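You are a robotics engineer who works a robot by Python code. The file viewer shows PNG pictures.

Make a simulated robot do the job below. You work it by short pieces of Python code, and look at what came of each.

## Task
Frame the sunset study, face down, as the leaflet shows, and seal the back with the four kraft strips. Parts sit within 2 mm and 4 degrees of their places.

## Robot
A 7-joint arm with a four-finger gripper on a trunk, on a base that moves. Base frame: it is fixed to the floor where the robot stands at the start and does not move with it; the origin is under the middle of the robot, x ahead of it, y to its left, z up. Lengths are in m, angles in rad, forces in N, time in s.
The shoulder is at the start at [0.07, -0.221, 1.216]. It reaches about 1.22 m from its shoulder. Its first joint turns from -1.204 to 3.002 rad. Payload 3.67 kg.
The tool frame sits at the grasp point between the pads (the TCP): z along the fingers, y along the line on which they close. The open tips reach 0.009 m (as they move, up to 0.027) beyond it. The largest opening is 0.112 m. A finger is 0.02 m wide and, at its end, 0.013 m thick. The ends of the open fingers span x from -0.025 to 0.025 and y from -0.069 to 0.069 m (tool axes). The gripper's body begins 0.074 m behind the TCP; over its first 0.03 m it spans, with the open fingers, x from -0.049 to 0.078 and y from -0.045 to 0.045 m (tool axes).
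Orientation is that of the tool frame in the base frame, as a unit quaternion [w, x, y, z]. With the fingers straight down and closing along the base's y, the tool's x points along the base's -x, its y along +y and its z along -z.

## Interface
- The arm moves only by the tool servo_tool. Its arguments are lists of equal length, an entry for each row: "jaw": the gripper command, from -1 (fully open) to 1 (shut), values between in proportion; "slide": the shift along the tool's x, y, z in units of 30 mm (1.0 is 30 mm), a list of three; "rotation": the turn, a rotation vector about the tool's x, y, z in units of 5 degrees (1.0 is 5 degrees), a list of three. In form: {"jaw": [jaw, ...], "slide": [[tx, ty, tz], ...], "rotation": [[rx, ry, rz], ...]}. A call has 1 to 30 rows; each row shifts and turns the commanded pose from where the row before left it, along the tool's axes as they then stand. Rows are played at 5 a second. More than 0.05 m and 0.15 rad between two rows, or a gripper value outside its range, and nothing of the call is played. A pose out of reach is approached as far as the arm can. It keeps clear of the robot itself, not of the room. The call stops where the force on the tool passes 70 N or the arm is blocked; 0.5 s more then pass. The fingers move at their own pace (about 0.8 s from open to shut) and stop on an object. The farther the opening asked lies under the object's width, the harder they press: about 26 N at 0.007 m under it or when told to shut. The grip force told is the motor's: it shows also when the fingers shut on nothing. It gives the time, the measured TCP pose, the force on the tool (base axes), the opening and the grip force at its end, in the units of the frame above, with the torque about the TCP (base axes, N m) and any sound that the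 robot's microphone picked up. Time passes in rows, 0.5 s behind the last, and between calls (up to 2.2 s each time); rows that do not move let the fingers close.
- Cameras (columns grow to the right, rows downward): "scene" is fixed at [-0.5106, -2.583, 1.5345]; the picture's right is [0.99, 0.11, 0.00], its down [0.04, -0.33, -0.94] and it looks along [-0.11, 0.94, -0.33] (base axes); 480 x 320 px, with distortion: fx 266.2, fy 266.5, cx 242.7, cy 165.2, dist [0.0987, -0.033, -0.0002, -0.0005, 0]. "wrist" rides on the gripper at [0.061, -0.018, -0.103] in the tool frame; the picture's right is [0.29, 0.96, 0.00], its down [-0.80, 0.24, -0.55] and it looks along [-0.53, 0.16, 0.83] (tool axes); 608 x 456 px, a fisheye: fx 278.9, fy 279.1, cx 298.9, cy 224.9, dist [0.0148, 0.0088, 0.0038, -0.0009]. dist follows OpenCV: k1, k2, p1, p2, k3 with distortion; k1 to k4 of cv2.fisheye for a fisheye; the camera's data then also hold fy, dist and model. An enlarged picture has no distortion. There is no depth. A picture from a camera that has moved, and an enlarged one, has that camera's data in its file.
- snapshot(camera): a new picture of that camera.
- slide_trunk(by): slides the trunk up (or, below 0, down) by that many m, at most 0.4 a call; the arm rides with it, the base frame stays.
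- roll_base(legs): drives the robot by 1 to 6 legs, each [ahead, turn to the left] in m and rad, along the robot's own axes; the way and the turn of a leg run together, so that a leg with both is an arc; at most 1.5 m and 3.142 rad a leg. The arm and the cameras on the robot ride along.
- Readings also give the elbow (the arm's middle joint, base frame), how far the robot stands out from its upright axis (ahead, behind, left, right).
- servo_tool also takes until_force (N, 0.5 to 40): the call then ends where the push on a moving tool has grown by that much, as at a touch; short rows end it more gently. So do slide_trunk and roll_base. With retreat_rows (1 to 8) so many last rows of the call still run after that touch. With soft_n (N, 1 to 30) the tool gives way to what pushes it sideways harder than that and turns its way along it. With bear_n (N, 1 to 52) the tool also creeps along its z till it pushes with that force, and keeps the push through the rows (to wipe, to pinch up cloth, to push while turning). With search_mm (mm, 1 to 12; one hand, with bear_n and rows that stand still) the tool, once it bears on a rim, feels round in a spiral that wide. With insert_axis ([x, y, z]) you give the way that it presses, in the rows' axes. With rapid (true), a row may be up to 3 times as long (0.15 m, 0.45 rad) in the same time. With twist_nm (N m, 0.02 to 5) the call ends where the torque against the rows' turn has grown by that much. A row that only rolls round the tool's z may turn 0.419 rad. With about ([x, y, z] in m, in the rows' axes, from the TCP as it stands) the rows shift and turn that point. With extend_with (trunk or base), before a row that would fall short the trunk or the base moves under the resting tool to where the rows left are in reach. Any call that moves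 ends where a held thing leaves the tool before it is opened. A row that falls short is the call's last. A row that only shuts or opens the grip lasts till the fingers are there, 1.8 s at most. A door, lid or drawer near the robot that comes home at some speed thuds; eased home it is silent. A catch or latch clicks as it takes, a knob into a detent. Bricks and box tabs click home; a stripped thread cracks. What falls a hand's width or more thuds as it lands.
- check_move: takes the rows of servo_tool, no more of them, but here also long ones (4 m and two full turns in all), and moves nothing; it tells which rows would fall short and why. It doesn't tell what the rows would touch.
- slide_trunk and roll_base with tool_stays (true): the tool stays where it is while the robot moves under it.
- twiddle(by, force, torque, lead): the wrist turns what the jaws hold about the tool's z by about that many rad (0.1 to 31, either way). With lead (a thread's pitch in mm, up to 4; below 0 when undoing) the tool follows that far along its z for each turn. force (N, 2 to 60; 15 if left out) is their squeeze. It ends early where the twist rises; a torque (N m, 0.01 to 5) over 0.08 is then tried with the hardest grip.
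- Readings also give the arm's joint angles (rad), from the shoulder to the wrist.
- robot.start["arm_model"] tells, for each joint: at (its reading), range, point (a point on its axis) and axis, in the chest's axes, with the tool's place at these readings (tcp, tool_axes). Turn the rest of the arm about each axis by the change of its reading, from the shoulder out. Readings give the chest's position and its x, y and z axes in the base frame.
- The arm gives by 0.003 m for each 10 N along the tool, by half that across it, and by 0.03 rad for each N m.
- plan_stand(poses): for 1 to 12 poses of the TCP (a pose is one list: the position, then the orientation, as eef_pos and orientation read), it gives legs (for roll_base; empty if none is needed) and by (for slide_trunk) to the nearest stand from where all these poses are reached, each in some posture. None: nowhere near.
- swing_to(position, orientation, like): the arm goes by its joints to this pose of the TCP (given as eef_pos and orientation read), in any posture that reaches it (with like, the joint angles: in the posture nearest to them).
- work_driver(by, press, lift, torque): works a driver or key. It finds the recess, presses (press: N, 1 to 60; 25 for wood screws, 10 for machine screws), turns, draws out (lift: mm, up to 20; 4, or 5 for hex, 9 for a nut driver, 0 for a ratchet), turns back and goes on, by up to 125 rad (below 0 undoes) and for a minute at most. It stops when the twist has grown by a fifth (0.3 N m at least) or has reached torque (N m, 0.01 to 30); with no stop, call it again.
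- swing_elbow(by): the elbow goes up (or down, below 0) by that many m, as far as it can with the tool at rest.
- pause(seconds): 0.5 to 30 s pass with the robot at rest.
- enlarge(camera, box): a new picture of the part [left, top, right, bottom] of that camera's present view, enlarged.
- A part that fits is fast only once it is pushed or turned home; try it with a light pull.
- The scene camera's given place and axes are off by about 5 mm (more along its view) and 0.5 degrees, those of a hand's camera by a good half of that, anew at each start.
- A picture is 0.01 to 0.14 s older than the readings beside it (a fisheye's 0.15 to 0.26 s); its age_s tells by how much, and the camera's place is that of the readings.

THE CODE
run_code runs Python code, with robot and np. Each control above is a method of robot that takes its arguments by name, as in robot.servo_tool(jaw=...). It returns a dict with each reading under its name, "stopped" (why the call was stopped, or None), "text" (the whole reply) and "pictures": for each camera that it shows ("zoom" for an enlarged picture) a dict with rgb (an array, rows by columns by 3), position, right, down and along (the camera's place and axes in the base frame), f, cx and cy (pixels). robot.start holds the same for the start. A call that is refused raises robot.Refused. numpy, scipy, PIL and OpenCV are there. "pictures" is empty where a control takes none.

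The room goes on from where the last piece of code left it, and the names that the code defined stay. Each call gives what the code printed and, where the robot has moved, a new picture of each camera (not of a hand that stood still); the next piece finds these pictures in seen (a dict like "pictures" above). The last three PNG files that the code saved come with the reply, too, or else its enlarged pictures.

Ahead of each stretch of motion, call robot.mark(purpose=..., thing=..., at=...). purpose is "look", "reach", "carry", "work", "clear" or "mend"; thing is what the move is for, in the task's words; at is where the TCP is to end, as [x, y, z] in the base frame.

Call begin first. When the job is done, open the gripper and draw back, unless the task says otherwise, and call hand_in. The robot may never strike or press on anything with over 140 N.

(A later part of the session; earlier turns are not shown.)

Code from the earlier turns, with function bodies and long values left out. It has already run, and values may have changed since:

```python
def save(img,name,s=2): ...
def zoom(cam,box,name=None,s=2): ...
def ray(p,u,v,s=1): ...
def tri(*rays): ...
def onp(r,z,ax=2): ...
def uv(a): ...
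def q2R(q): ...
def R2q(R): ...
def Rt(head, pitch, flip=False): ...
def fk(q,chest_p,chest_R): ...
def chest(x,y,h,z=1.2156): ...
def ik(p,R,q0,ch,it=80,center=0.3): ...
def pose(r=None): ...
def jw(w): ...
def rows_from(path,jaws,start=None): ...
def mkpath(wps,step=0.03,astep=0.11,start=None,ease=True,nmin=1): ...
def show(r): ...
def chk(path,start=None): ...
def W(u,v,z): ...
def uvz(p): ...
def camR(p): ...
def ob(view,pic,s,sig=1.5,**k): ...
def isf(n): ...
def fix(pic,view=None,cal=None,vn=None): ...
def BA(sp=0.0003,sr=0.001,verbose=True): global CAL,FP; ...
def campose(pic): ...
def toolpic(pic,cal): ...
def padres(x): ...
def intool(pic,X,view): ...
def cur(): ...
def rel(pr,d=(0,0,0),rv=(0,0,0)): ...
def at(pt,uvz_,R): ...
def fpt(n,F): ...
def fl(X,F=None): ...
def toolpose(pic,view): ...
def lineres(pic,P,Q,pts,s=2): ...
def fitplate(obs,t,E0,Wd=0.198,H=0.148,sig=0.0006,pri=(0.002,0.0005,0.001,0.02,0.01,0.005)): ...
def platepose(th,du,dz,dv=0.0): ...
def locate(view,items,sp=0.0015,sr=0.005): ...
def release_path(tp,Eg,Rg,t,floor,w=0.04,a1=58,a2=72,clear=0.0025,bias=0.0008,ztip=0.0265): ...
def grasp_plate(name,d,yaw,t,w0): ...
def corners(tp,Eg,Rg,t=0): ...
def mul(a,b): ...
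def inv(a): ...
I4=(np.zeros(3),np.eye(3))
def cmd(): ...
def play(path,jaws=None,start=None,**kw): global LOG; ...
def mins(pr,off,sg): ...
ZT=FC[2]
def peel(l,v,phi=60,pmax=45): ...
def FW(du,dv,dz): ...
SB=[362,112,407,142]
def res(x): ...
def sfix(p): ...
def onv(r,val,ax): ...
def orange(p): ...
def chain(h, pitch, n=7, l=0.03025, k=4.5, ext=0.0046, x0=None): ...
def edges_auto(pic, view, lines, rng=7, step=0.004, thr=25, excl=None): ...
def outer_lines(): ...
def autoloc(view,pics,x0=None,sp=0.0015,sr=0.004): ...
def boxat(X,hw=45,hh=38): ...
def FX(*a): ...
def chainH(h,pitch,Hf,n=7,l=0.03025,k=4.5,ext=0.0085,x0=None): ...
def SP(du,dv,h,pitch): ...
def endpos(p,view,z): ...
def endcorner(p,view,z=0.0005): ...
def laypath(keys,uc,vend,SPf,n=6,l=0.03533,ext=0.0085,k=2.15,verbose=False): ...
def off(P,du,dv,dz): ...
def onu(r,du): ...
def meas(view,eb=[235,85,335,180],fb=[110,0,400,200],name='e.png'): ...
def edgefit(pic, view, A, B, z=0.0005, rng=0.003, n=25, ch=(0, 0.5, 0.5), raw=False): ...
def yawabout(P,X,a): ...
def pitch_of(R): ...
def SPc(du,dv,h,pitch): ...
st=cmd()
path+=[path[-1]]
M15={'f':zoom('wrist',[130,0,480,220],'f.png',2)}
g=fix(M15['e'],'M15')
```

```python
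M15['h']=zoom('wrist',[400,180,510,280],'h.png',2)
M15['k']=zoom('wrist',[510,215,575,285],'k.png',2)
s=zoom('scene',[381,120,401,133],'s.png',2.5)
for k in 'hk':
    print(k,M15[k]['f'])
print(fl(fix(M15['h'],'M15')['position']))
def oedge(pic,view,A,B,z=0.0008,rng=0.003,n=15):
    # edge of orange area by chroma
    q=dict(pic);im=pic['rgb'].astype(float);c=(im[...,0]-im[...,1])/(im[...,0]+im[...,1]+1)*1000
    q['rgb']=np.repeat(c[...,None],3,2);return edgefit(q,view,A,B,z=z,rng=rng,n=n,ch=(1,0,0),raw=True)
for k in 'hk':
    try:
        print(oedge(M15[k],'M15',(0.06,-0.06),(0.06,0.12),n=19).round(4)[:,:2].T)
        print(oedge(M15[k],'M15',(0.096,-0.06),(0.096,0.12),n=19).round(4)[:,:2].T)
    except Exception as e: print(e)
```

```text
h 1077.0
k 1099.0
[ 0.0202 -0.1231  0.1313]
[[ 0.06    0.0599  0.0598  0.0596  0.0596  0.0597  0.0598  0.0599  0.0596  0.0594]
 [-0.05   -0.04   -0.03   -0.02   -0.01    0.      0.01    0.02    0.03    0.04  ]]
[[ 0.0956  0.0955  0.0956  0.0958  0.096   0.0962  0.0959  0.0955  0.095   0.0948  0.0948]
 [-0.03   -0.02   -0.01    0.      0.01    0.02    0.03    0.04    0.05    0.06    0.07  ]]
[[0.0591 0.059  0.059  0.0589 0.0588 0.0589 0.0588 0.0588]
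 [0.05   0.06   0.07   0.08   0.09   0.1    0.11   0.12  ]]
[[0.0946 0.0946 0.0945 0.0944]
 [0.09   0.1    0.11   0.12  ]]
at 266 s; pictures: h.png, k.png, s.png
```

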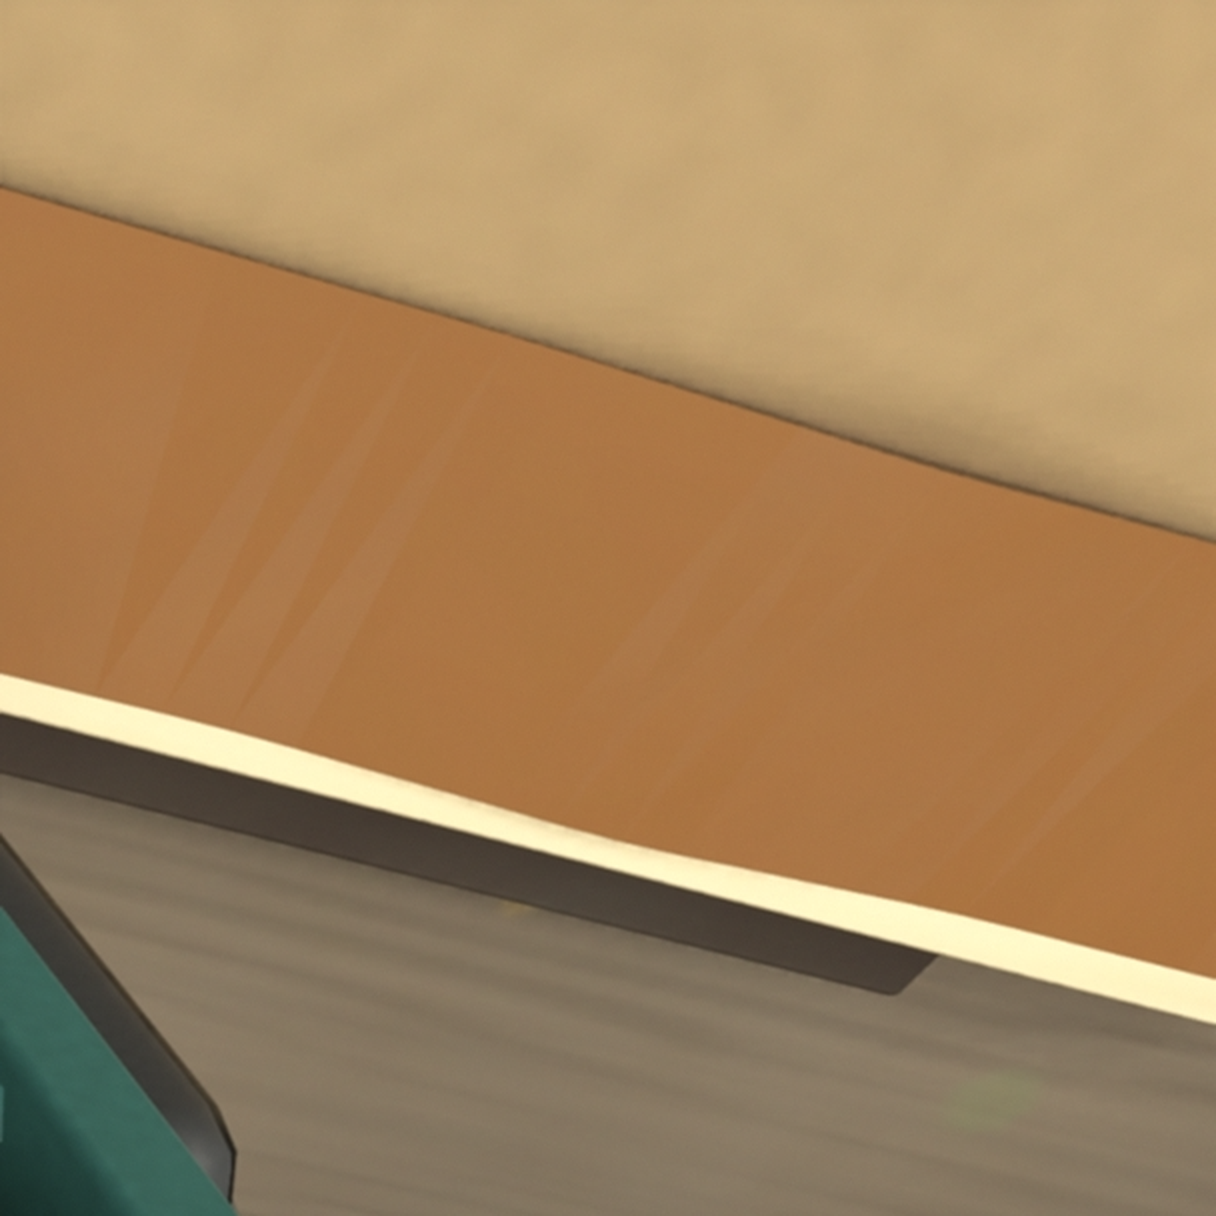

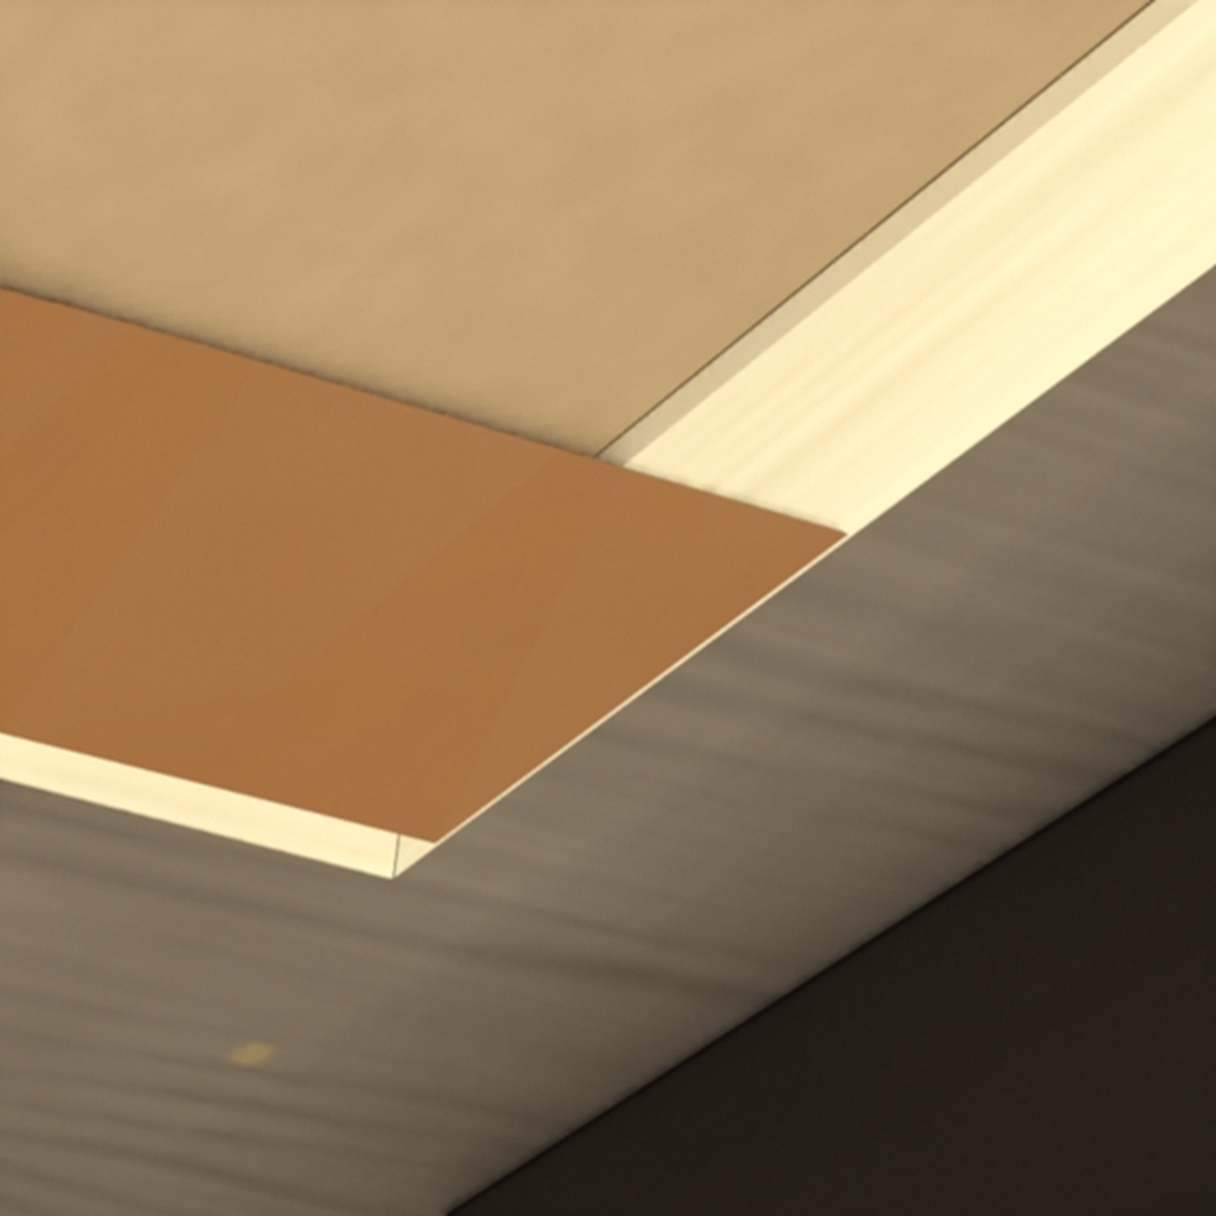

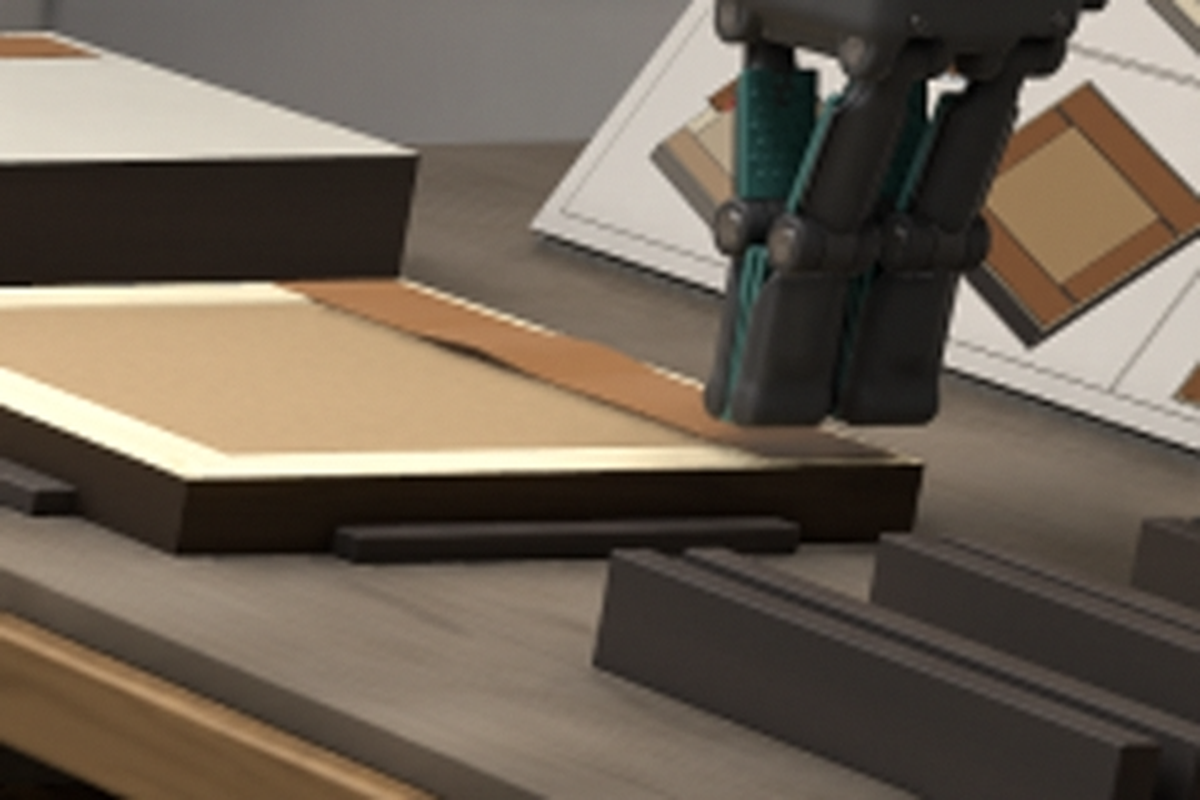

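```python
robot.mark(purpose='reach',thing='long kraft strip',at=[float(x) for x in SP(0.0775,0.113,0.004,90)[0]])
st=cmd()
path=mkpath([SP(0.0775,0.0,0.016,90),SP(0.0768,0.113,0.005,90)],step=0.035,start=st)
r=play(path,1,start=st)
robot.mark(purpose='work',thing='long kraft strip',at=[float(x) for x in SP(0.0775,-0.108,0.001,90)[0]])
st=path[-1]
ds=np.cumsum([0.0003,0.0005,0.0005,0.0005,0.001,0.001,0.002,0.004,0.006,0.008,0.008,0.008,0.008,0.008,0.006,0.003])
path=[off(st,0,-d,0) for d in ds]
r=play(path,1,start=st,bear_n=14)
print(r['text'][:900])
M16={'f':zoom('wrist',[130,0,480,220],'f.png',2)}
s=zoom('scene',SB,'s.png',2.5)
```

```text
t 268.1 pos [0.7439 0.5686 0.9631] uvz [0.8253 0.4422 0.9631] pitch 89.84 xhead -260.71 xz 0.12 F [0.5, -0.1, -0.3] T [-0.02, -0.02, 0.01] open 0.0 grip 21.5 stopped None
    joint angles: [1.684, 0.473, 1.302, 1.229, 1.74, 1.405, -1.773] | joints allow a turn about the tool's z of: [4.887, -1.222]
    meas [0.0754 0.1113 0.0303] meas-target [-0.0014 -0.0017 -0.0012] [-0.003   0.0015  0.0015]
t 271.7 pos [0.7511 0.5081 0.9602] uvz [0.8228 0.3813 0.9602] pitch 89.42 xhead -260.71 xz -0.16 F [-1.8, 6.5, 13.1] T [0.12, 0.13, -0.03] open 0.0 grip 21.4 stopped None
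    joint angles: [1.702, 0.599, 1.283, 1.381, 1.721, 1.375, -1.749] | joints allow a turn about the tool's z of: [5.236, -1.222]
    meas [0.0753 0.0522 0.027 ] meas-target [-0.0015  0.004  -0.0045] [ 0.0104 -0.0025  0.0002]
t: 271.7
eef_pos: [0.7511, 0.5081, 0.9602]
orientation: [0.001, -0.081, 0.997, 0.005]
wrist_force: [-1.8, 6.5, 13.1]
ft_torque: [0.12, 0.13, -0.03]
opening: 0.0
grip_force: 21.4
joint angles: [1.702, 0.599, 1.283, 1.381, 1.721, 1.375, -1.749]
elbow: [0.7085, 0.0322, 1.2629]
joints allow a turn about the tool's z of: [5.236, -1.222]
trunk travel left (down, up): [-0.664, 0.176]
robot x, y, heading: [0.0, 0.0007, 0.804]
stands out: [0.946, 0.28, 0.3, 0.578]
chest position: [-0.0006, -0.0002, 1.2166]
chest axes: [[0.695, 0.719, 0.0005], [-0.719, 0.695, -0.0002], [-0.0005, -0.0002, 1.0]]
at 272 s; pictures: scene, wrist, f.png, s.png
```

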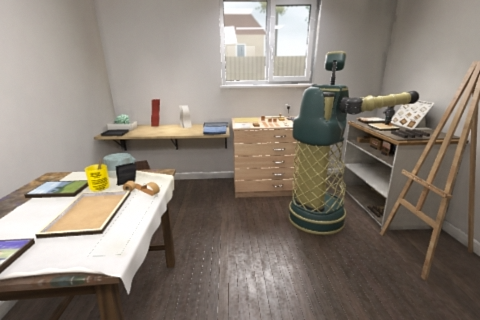

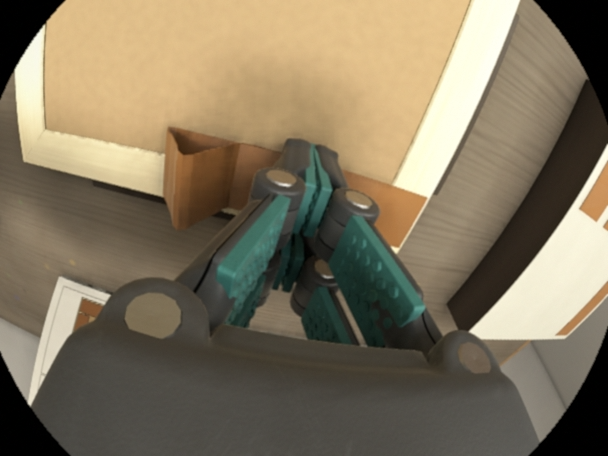

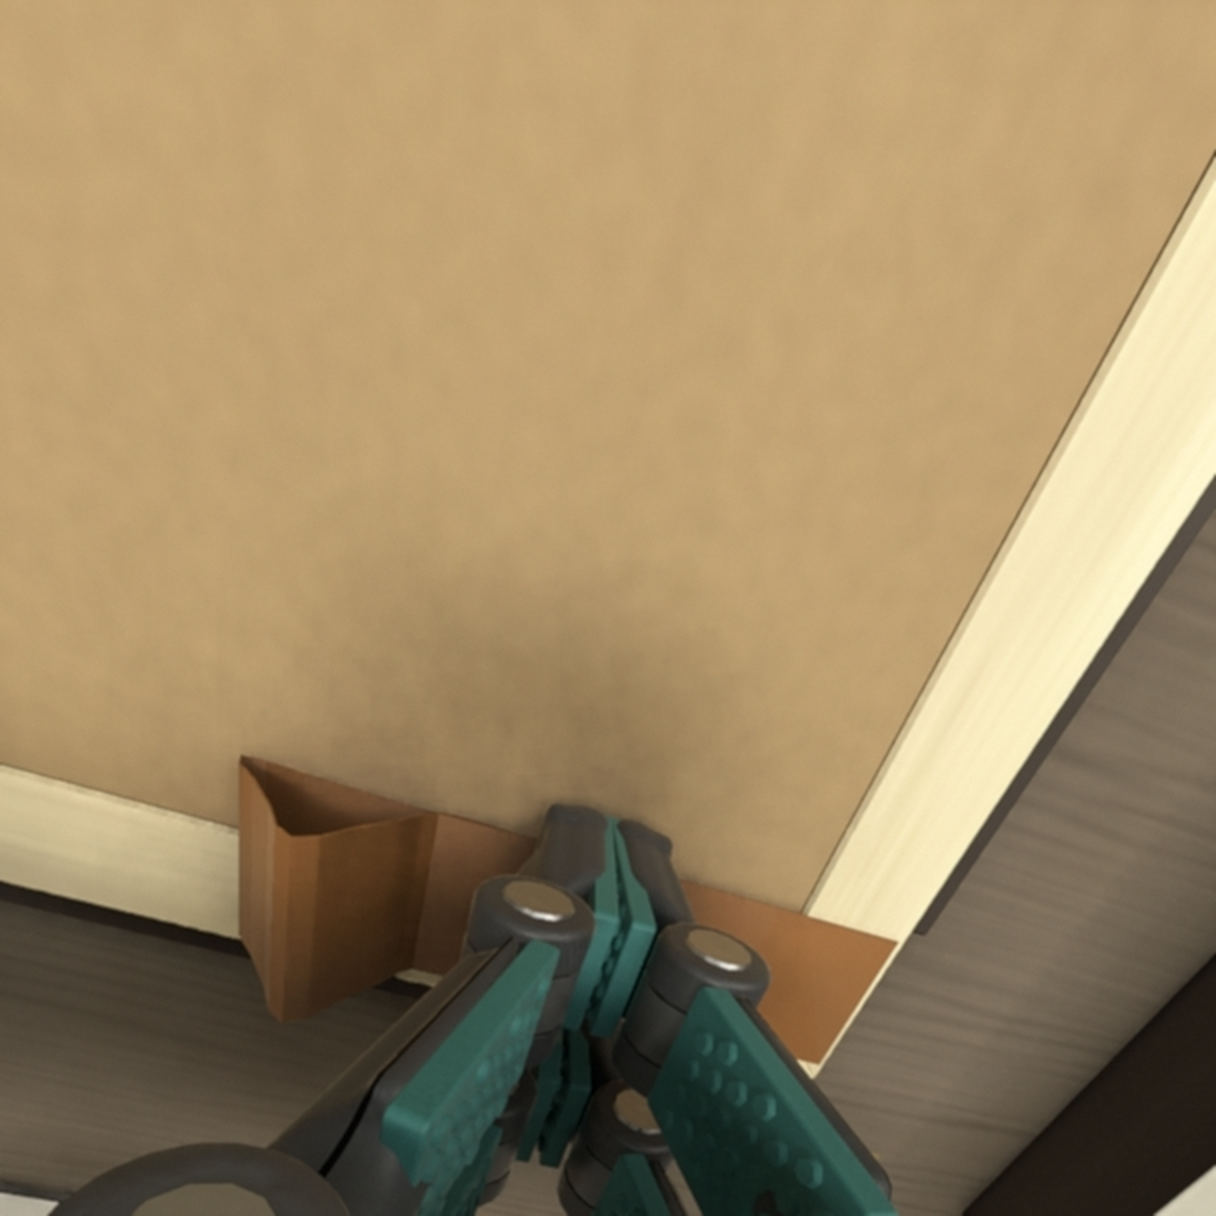

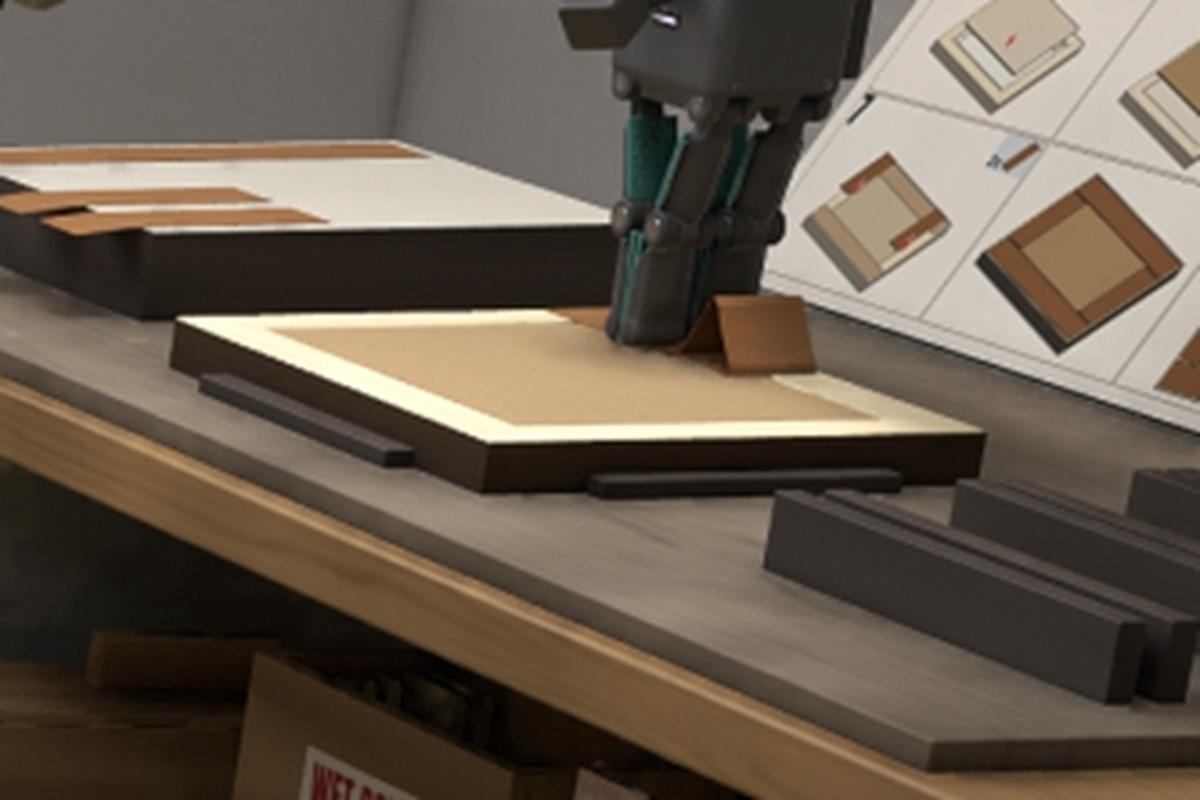

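```python
M16['a']=zoom('wrist',[155,105,285,235],'a.png',2)
M16['b']=zoom('wrist',[205,120,285,180],'b.png',2)
M16['c']=zoom('wrist',[20,20,280,200])
M16['d']=zoom('wrist',[330,20,530,260])
s=zoom('scene',[384,118,398,128],'s.png',2.5)
tp16=autoloc('M16',[M16['f'],M16['c'],M16['d']],sp=0.003,sr=0.006)
```

```text
autoloc [('o_fl__o_fh', 14, 14, -0.08), ('o_nh__o_fh', 29, 29, -0.03), ('o_fl__o_fh', 27, 27, 0.09), ('o_nh__o_fh', 38, 38, 0.01)]
 true-meas [-0.0005  0.0007  0.    ] [-0.001  -0.0016  0.0046] tip [0.0749 0.0532 0.0005] x axis [-1.     -0.0047 -0.0041]
at 272 s; pictures: a.png, b.png, s.png
```

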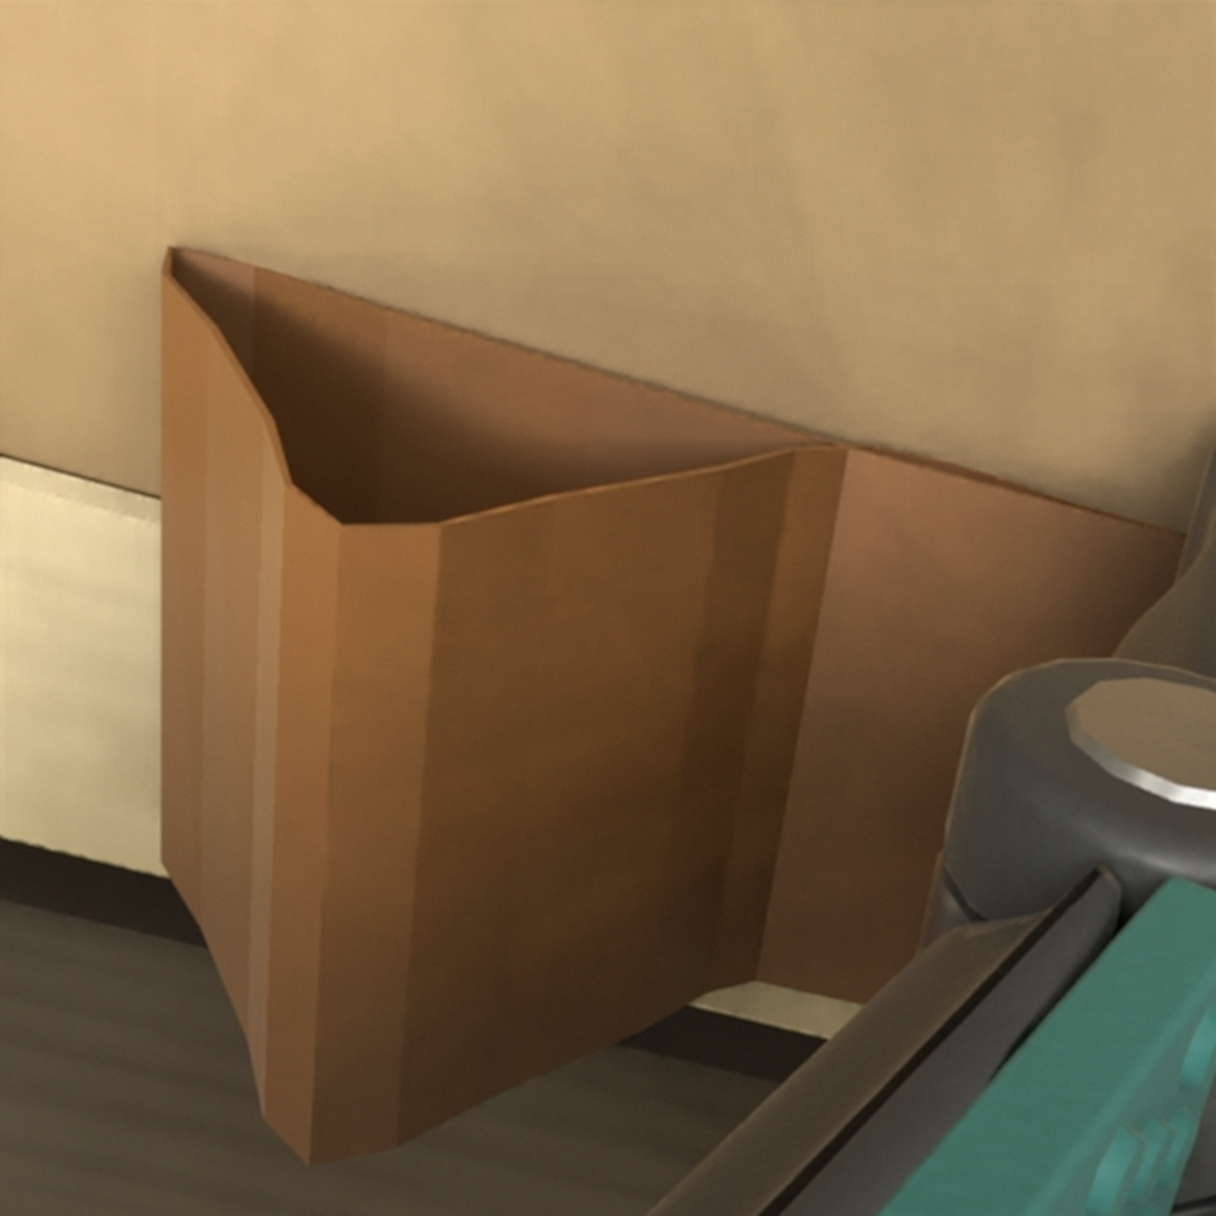

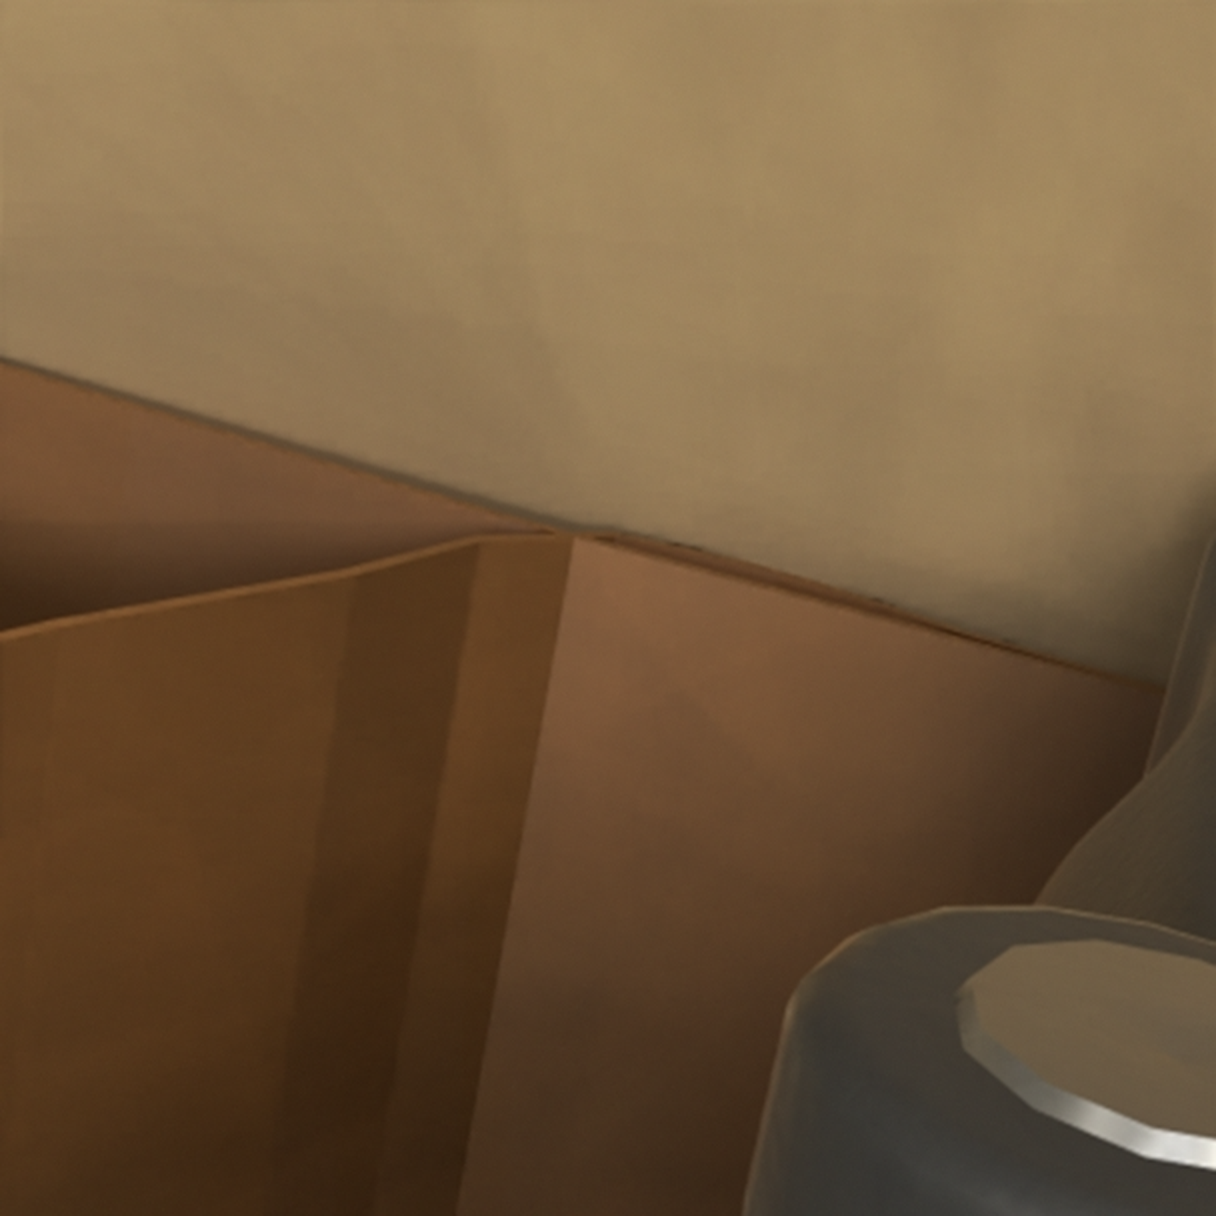

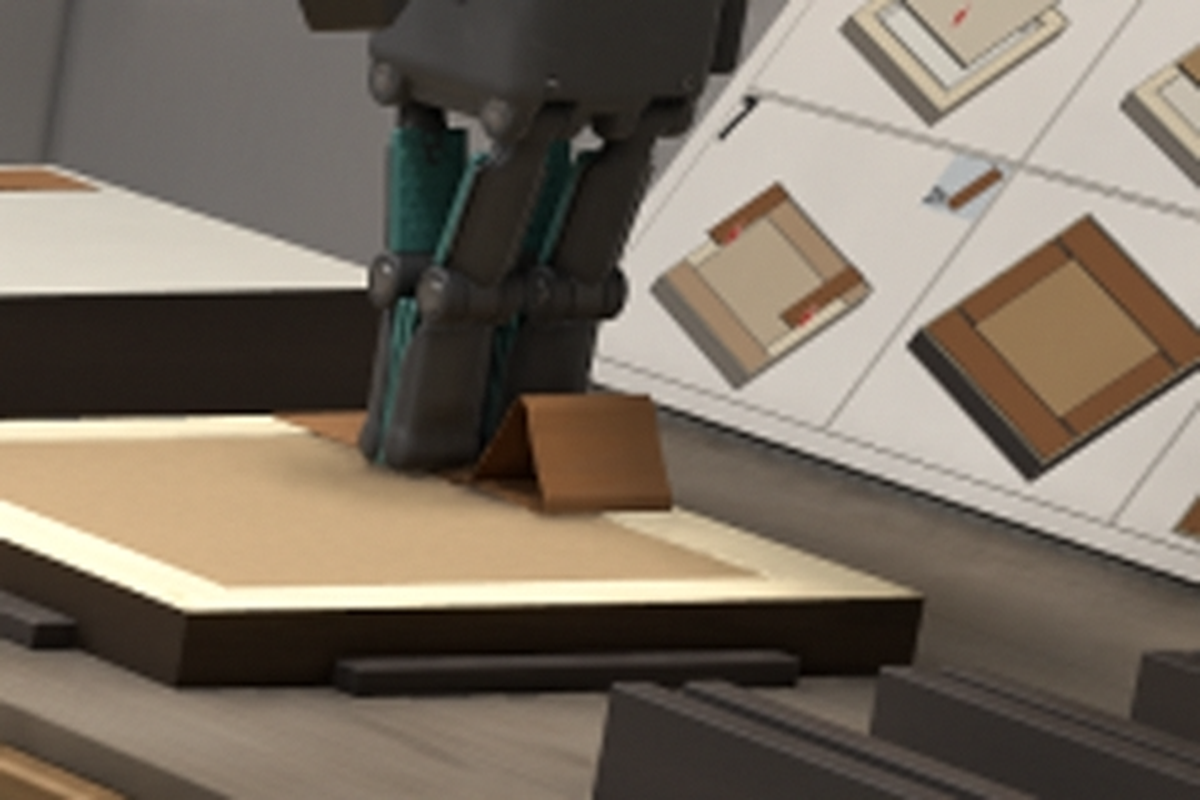

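```python
M16['e']=zoom('wrist',[370,165,450,260])
edgefit(M16['e'],'M16',(0.061,0.1215),(0.092,0.1215),rng=0.0016,z=0.0008,ch=(0,0,1))
edgefit(M16['e'],'M16',(0.04,0.125),(0.057,0.125),rng=0.002,z=0)
print(oedge(M16['e'],'M16',(0.06,0.09),(0.06,0.12),n=4).round(4)[:,:2].T)
g=fix(M16['a'],'M16')
for x,y in [(846,447),(720,468),(440,522),(343,522),(292,484),(165,268),(170,247)]: print(onu(ray(g,x,y,2),0.0595))
robot.mark(purpose='mend',thing='long kraft strip',at=[float(x) for x in SP(0.077,0.056,0.045,90)[0]])
st=cur();st=off(st,0,-0.002,-0.004)
path=[off(st,0,0.001,0.002),off(st,0,0.002,0.006),off(st,0,0.003,0.014),off(st,0.001,0.004,0.028),off(st,0.002,0.004,0.042),off(st,0.002,0.004,0.049)]
path+=[path[-1]]*2
r=play(path,1,start=st);LOG=[(I4,cur())]
M17={'f':zoom('wrist',[130,0,480,220],'f.png',2)}
s=zoom('scene',SB,'s.png',2.5)
```

```text
edge [0.061  0.1228] [0.092  0.1231] inl 25 / 25 slope 0.0081
  edge [0.04   0.1246] [0.057  0.1246] inl 25 / 25 slope -0.0012
[[0.0581 0.0581 0.058  0.058 ]
 [0.09   0.1    0.11   0.12  ]]
[0.0595 0.0206 0.0002]
[0.0595 0.0153 0.0089]
[0.0595 0.0059 0.0254]
[0.0595 0.0025 0.0283]
[ 0.0595 -0.0006  0.0257]
[ 0.0595 -0.0154  0.0032]
[ 0.0595 -0.0165 -0.0002]
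t 273.9 pos [0.7543 0.5106 1.0006] uvz [0.8263 0.3833 1.0006] pitch 89.84 xhead -260.60 xz 0.12 F [0.8, 0.2, 1.0] T [0.03, 0.0, -0.01] open 0.0 grip 21.1 stopped None
    mean force: [0.0, -0.18, -0.15] | joint angles: [1.747, 0.593, 1.292, 1.37, 1.751, 1.428, -1.759] | joints allow a turn about the tool's z of: [5.236, -1.222]
    meas [0.0788 0.0524 0.0673] meas-target [ 0.0016 -0.0018 -0.0047] [-0.0112  0.0026  0.0014]
at 274 s; pictures: scene, wrist, f.png, s.png
```

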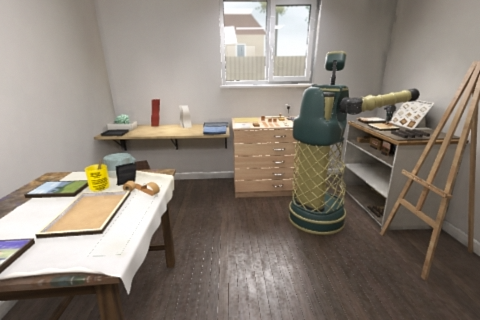

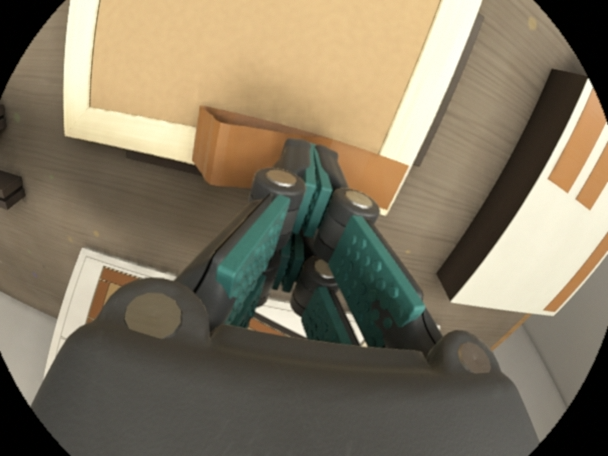

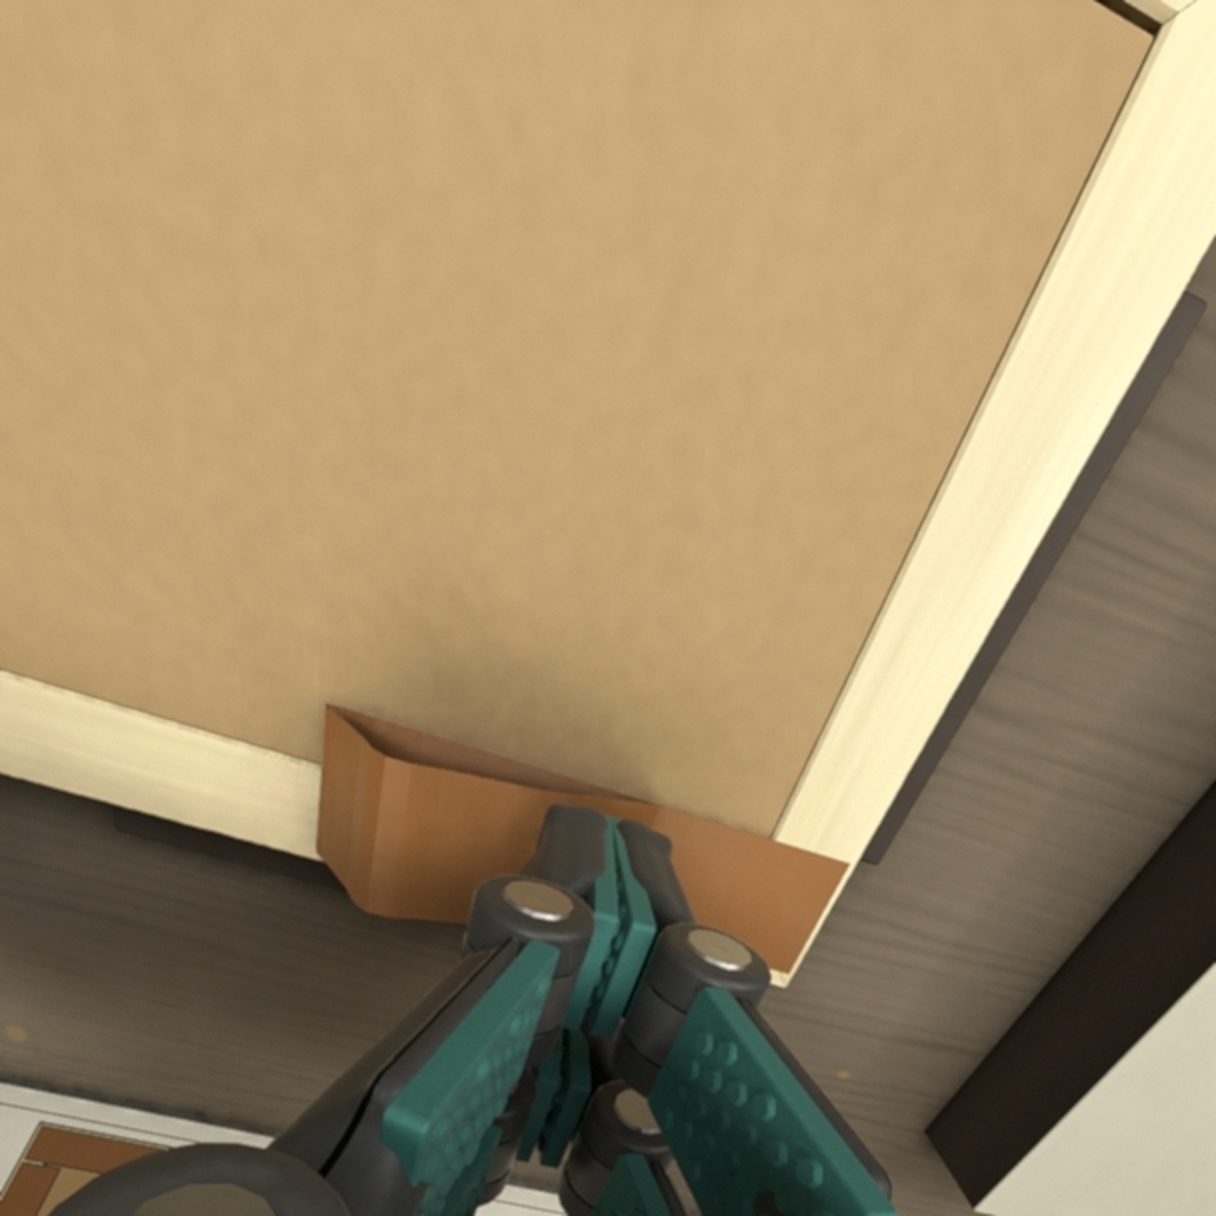

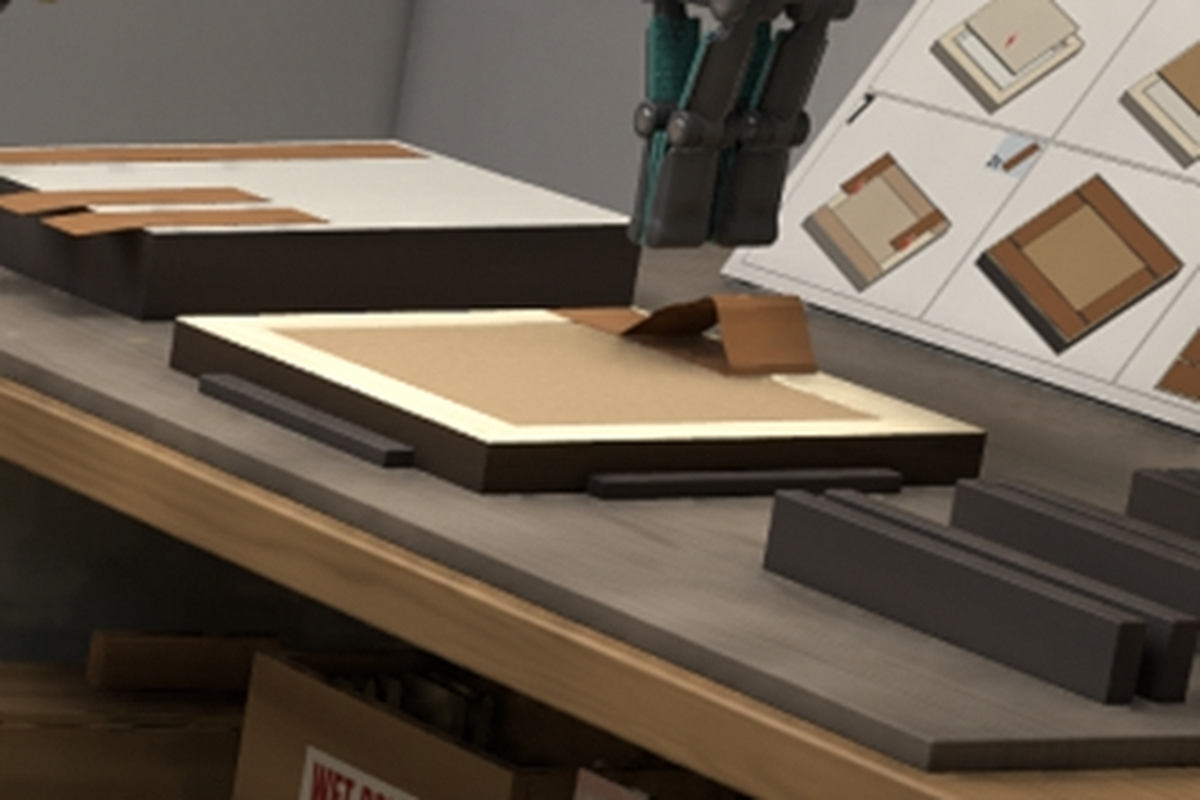

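```python
M17['a']=zoom('wrist',[185,85,355,205],'a.png',2)
M17['c']=zoom('wrist',[40,20,280,200])
M17['d']=zoom('wrist',[330,20,520,240])
M17['e']=zoom('wrist',[345,135,425,220],'e.png',2)
s=zoom('scene',[384,118,398,128],'s.png',2.5)
tp17=autoloc('M17',[M17['f'],M17['c'],M17['d']],sp=0.003,sr=0.006)
edgefit(M17['e'],'M17',(0.061,0.1215),(0.092,0.1215),rng=0.0019,z=0.0008,ch=(0,0,1))
edgefit(M17['e'],'M17',(0.04,0.125),(0.057,0.125),rng=0.002,z=0)
print(oedge(M17['e'],'M17',(0.06,0.09),(0.06,0.12),n=4).round(4)[:,:2].T)
```

```text
autoloc [('o_fl__o_fh', 27, 21, 0.05), ('o_nh__o_fh', 39, 39, -0.08), ('o_fl__o_fh', 29, 25, 0.01), ('o_nl__o_fl', 33, 33, 0.0), ('o_fl__o_fh', 3, 2, -0.52), ('o_nh__o_fh', 39, 39, 0.04)]
 true-meas [ 0.0006 -0.0022 -0.0001] [ 0.0113 -0.0023  0.0019] tip [0.0795 0.0505 0.0407] x axis [-1.     -0.0035 -0.0023]
  edge [0.061  0.1227] [0.092  0.1229] inl 25 / 25 slope 0.0068
  edge [0.04   0.1247] [0.057  0.1247] inl 23 / 23 slope 0.0000
[[0.0594 0.0594 0.0594 0.0594]
 [0.09   0.1    0.11   0.12  ]]
at 274 s; pictures: a.png, e.png, s.png
```

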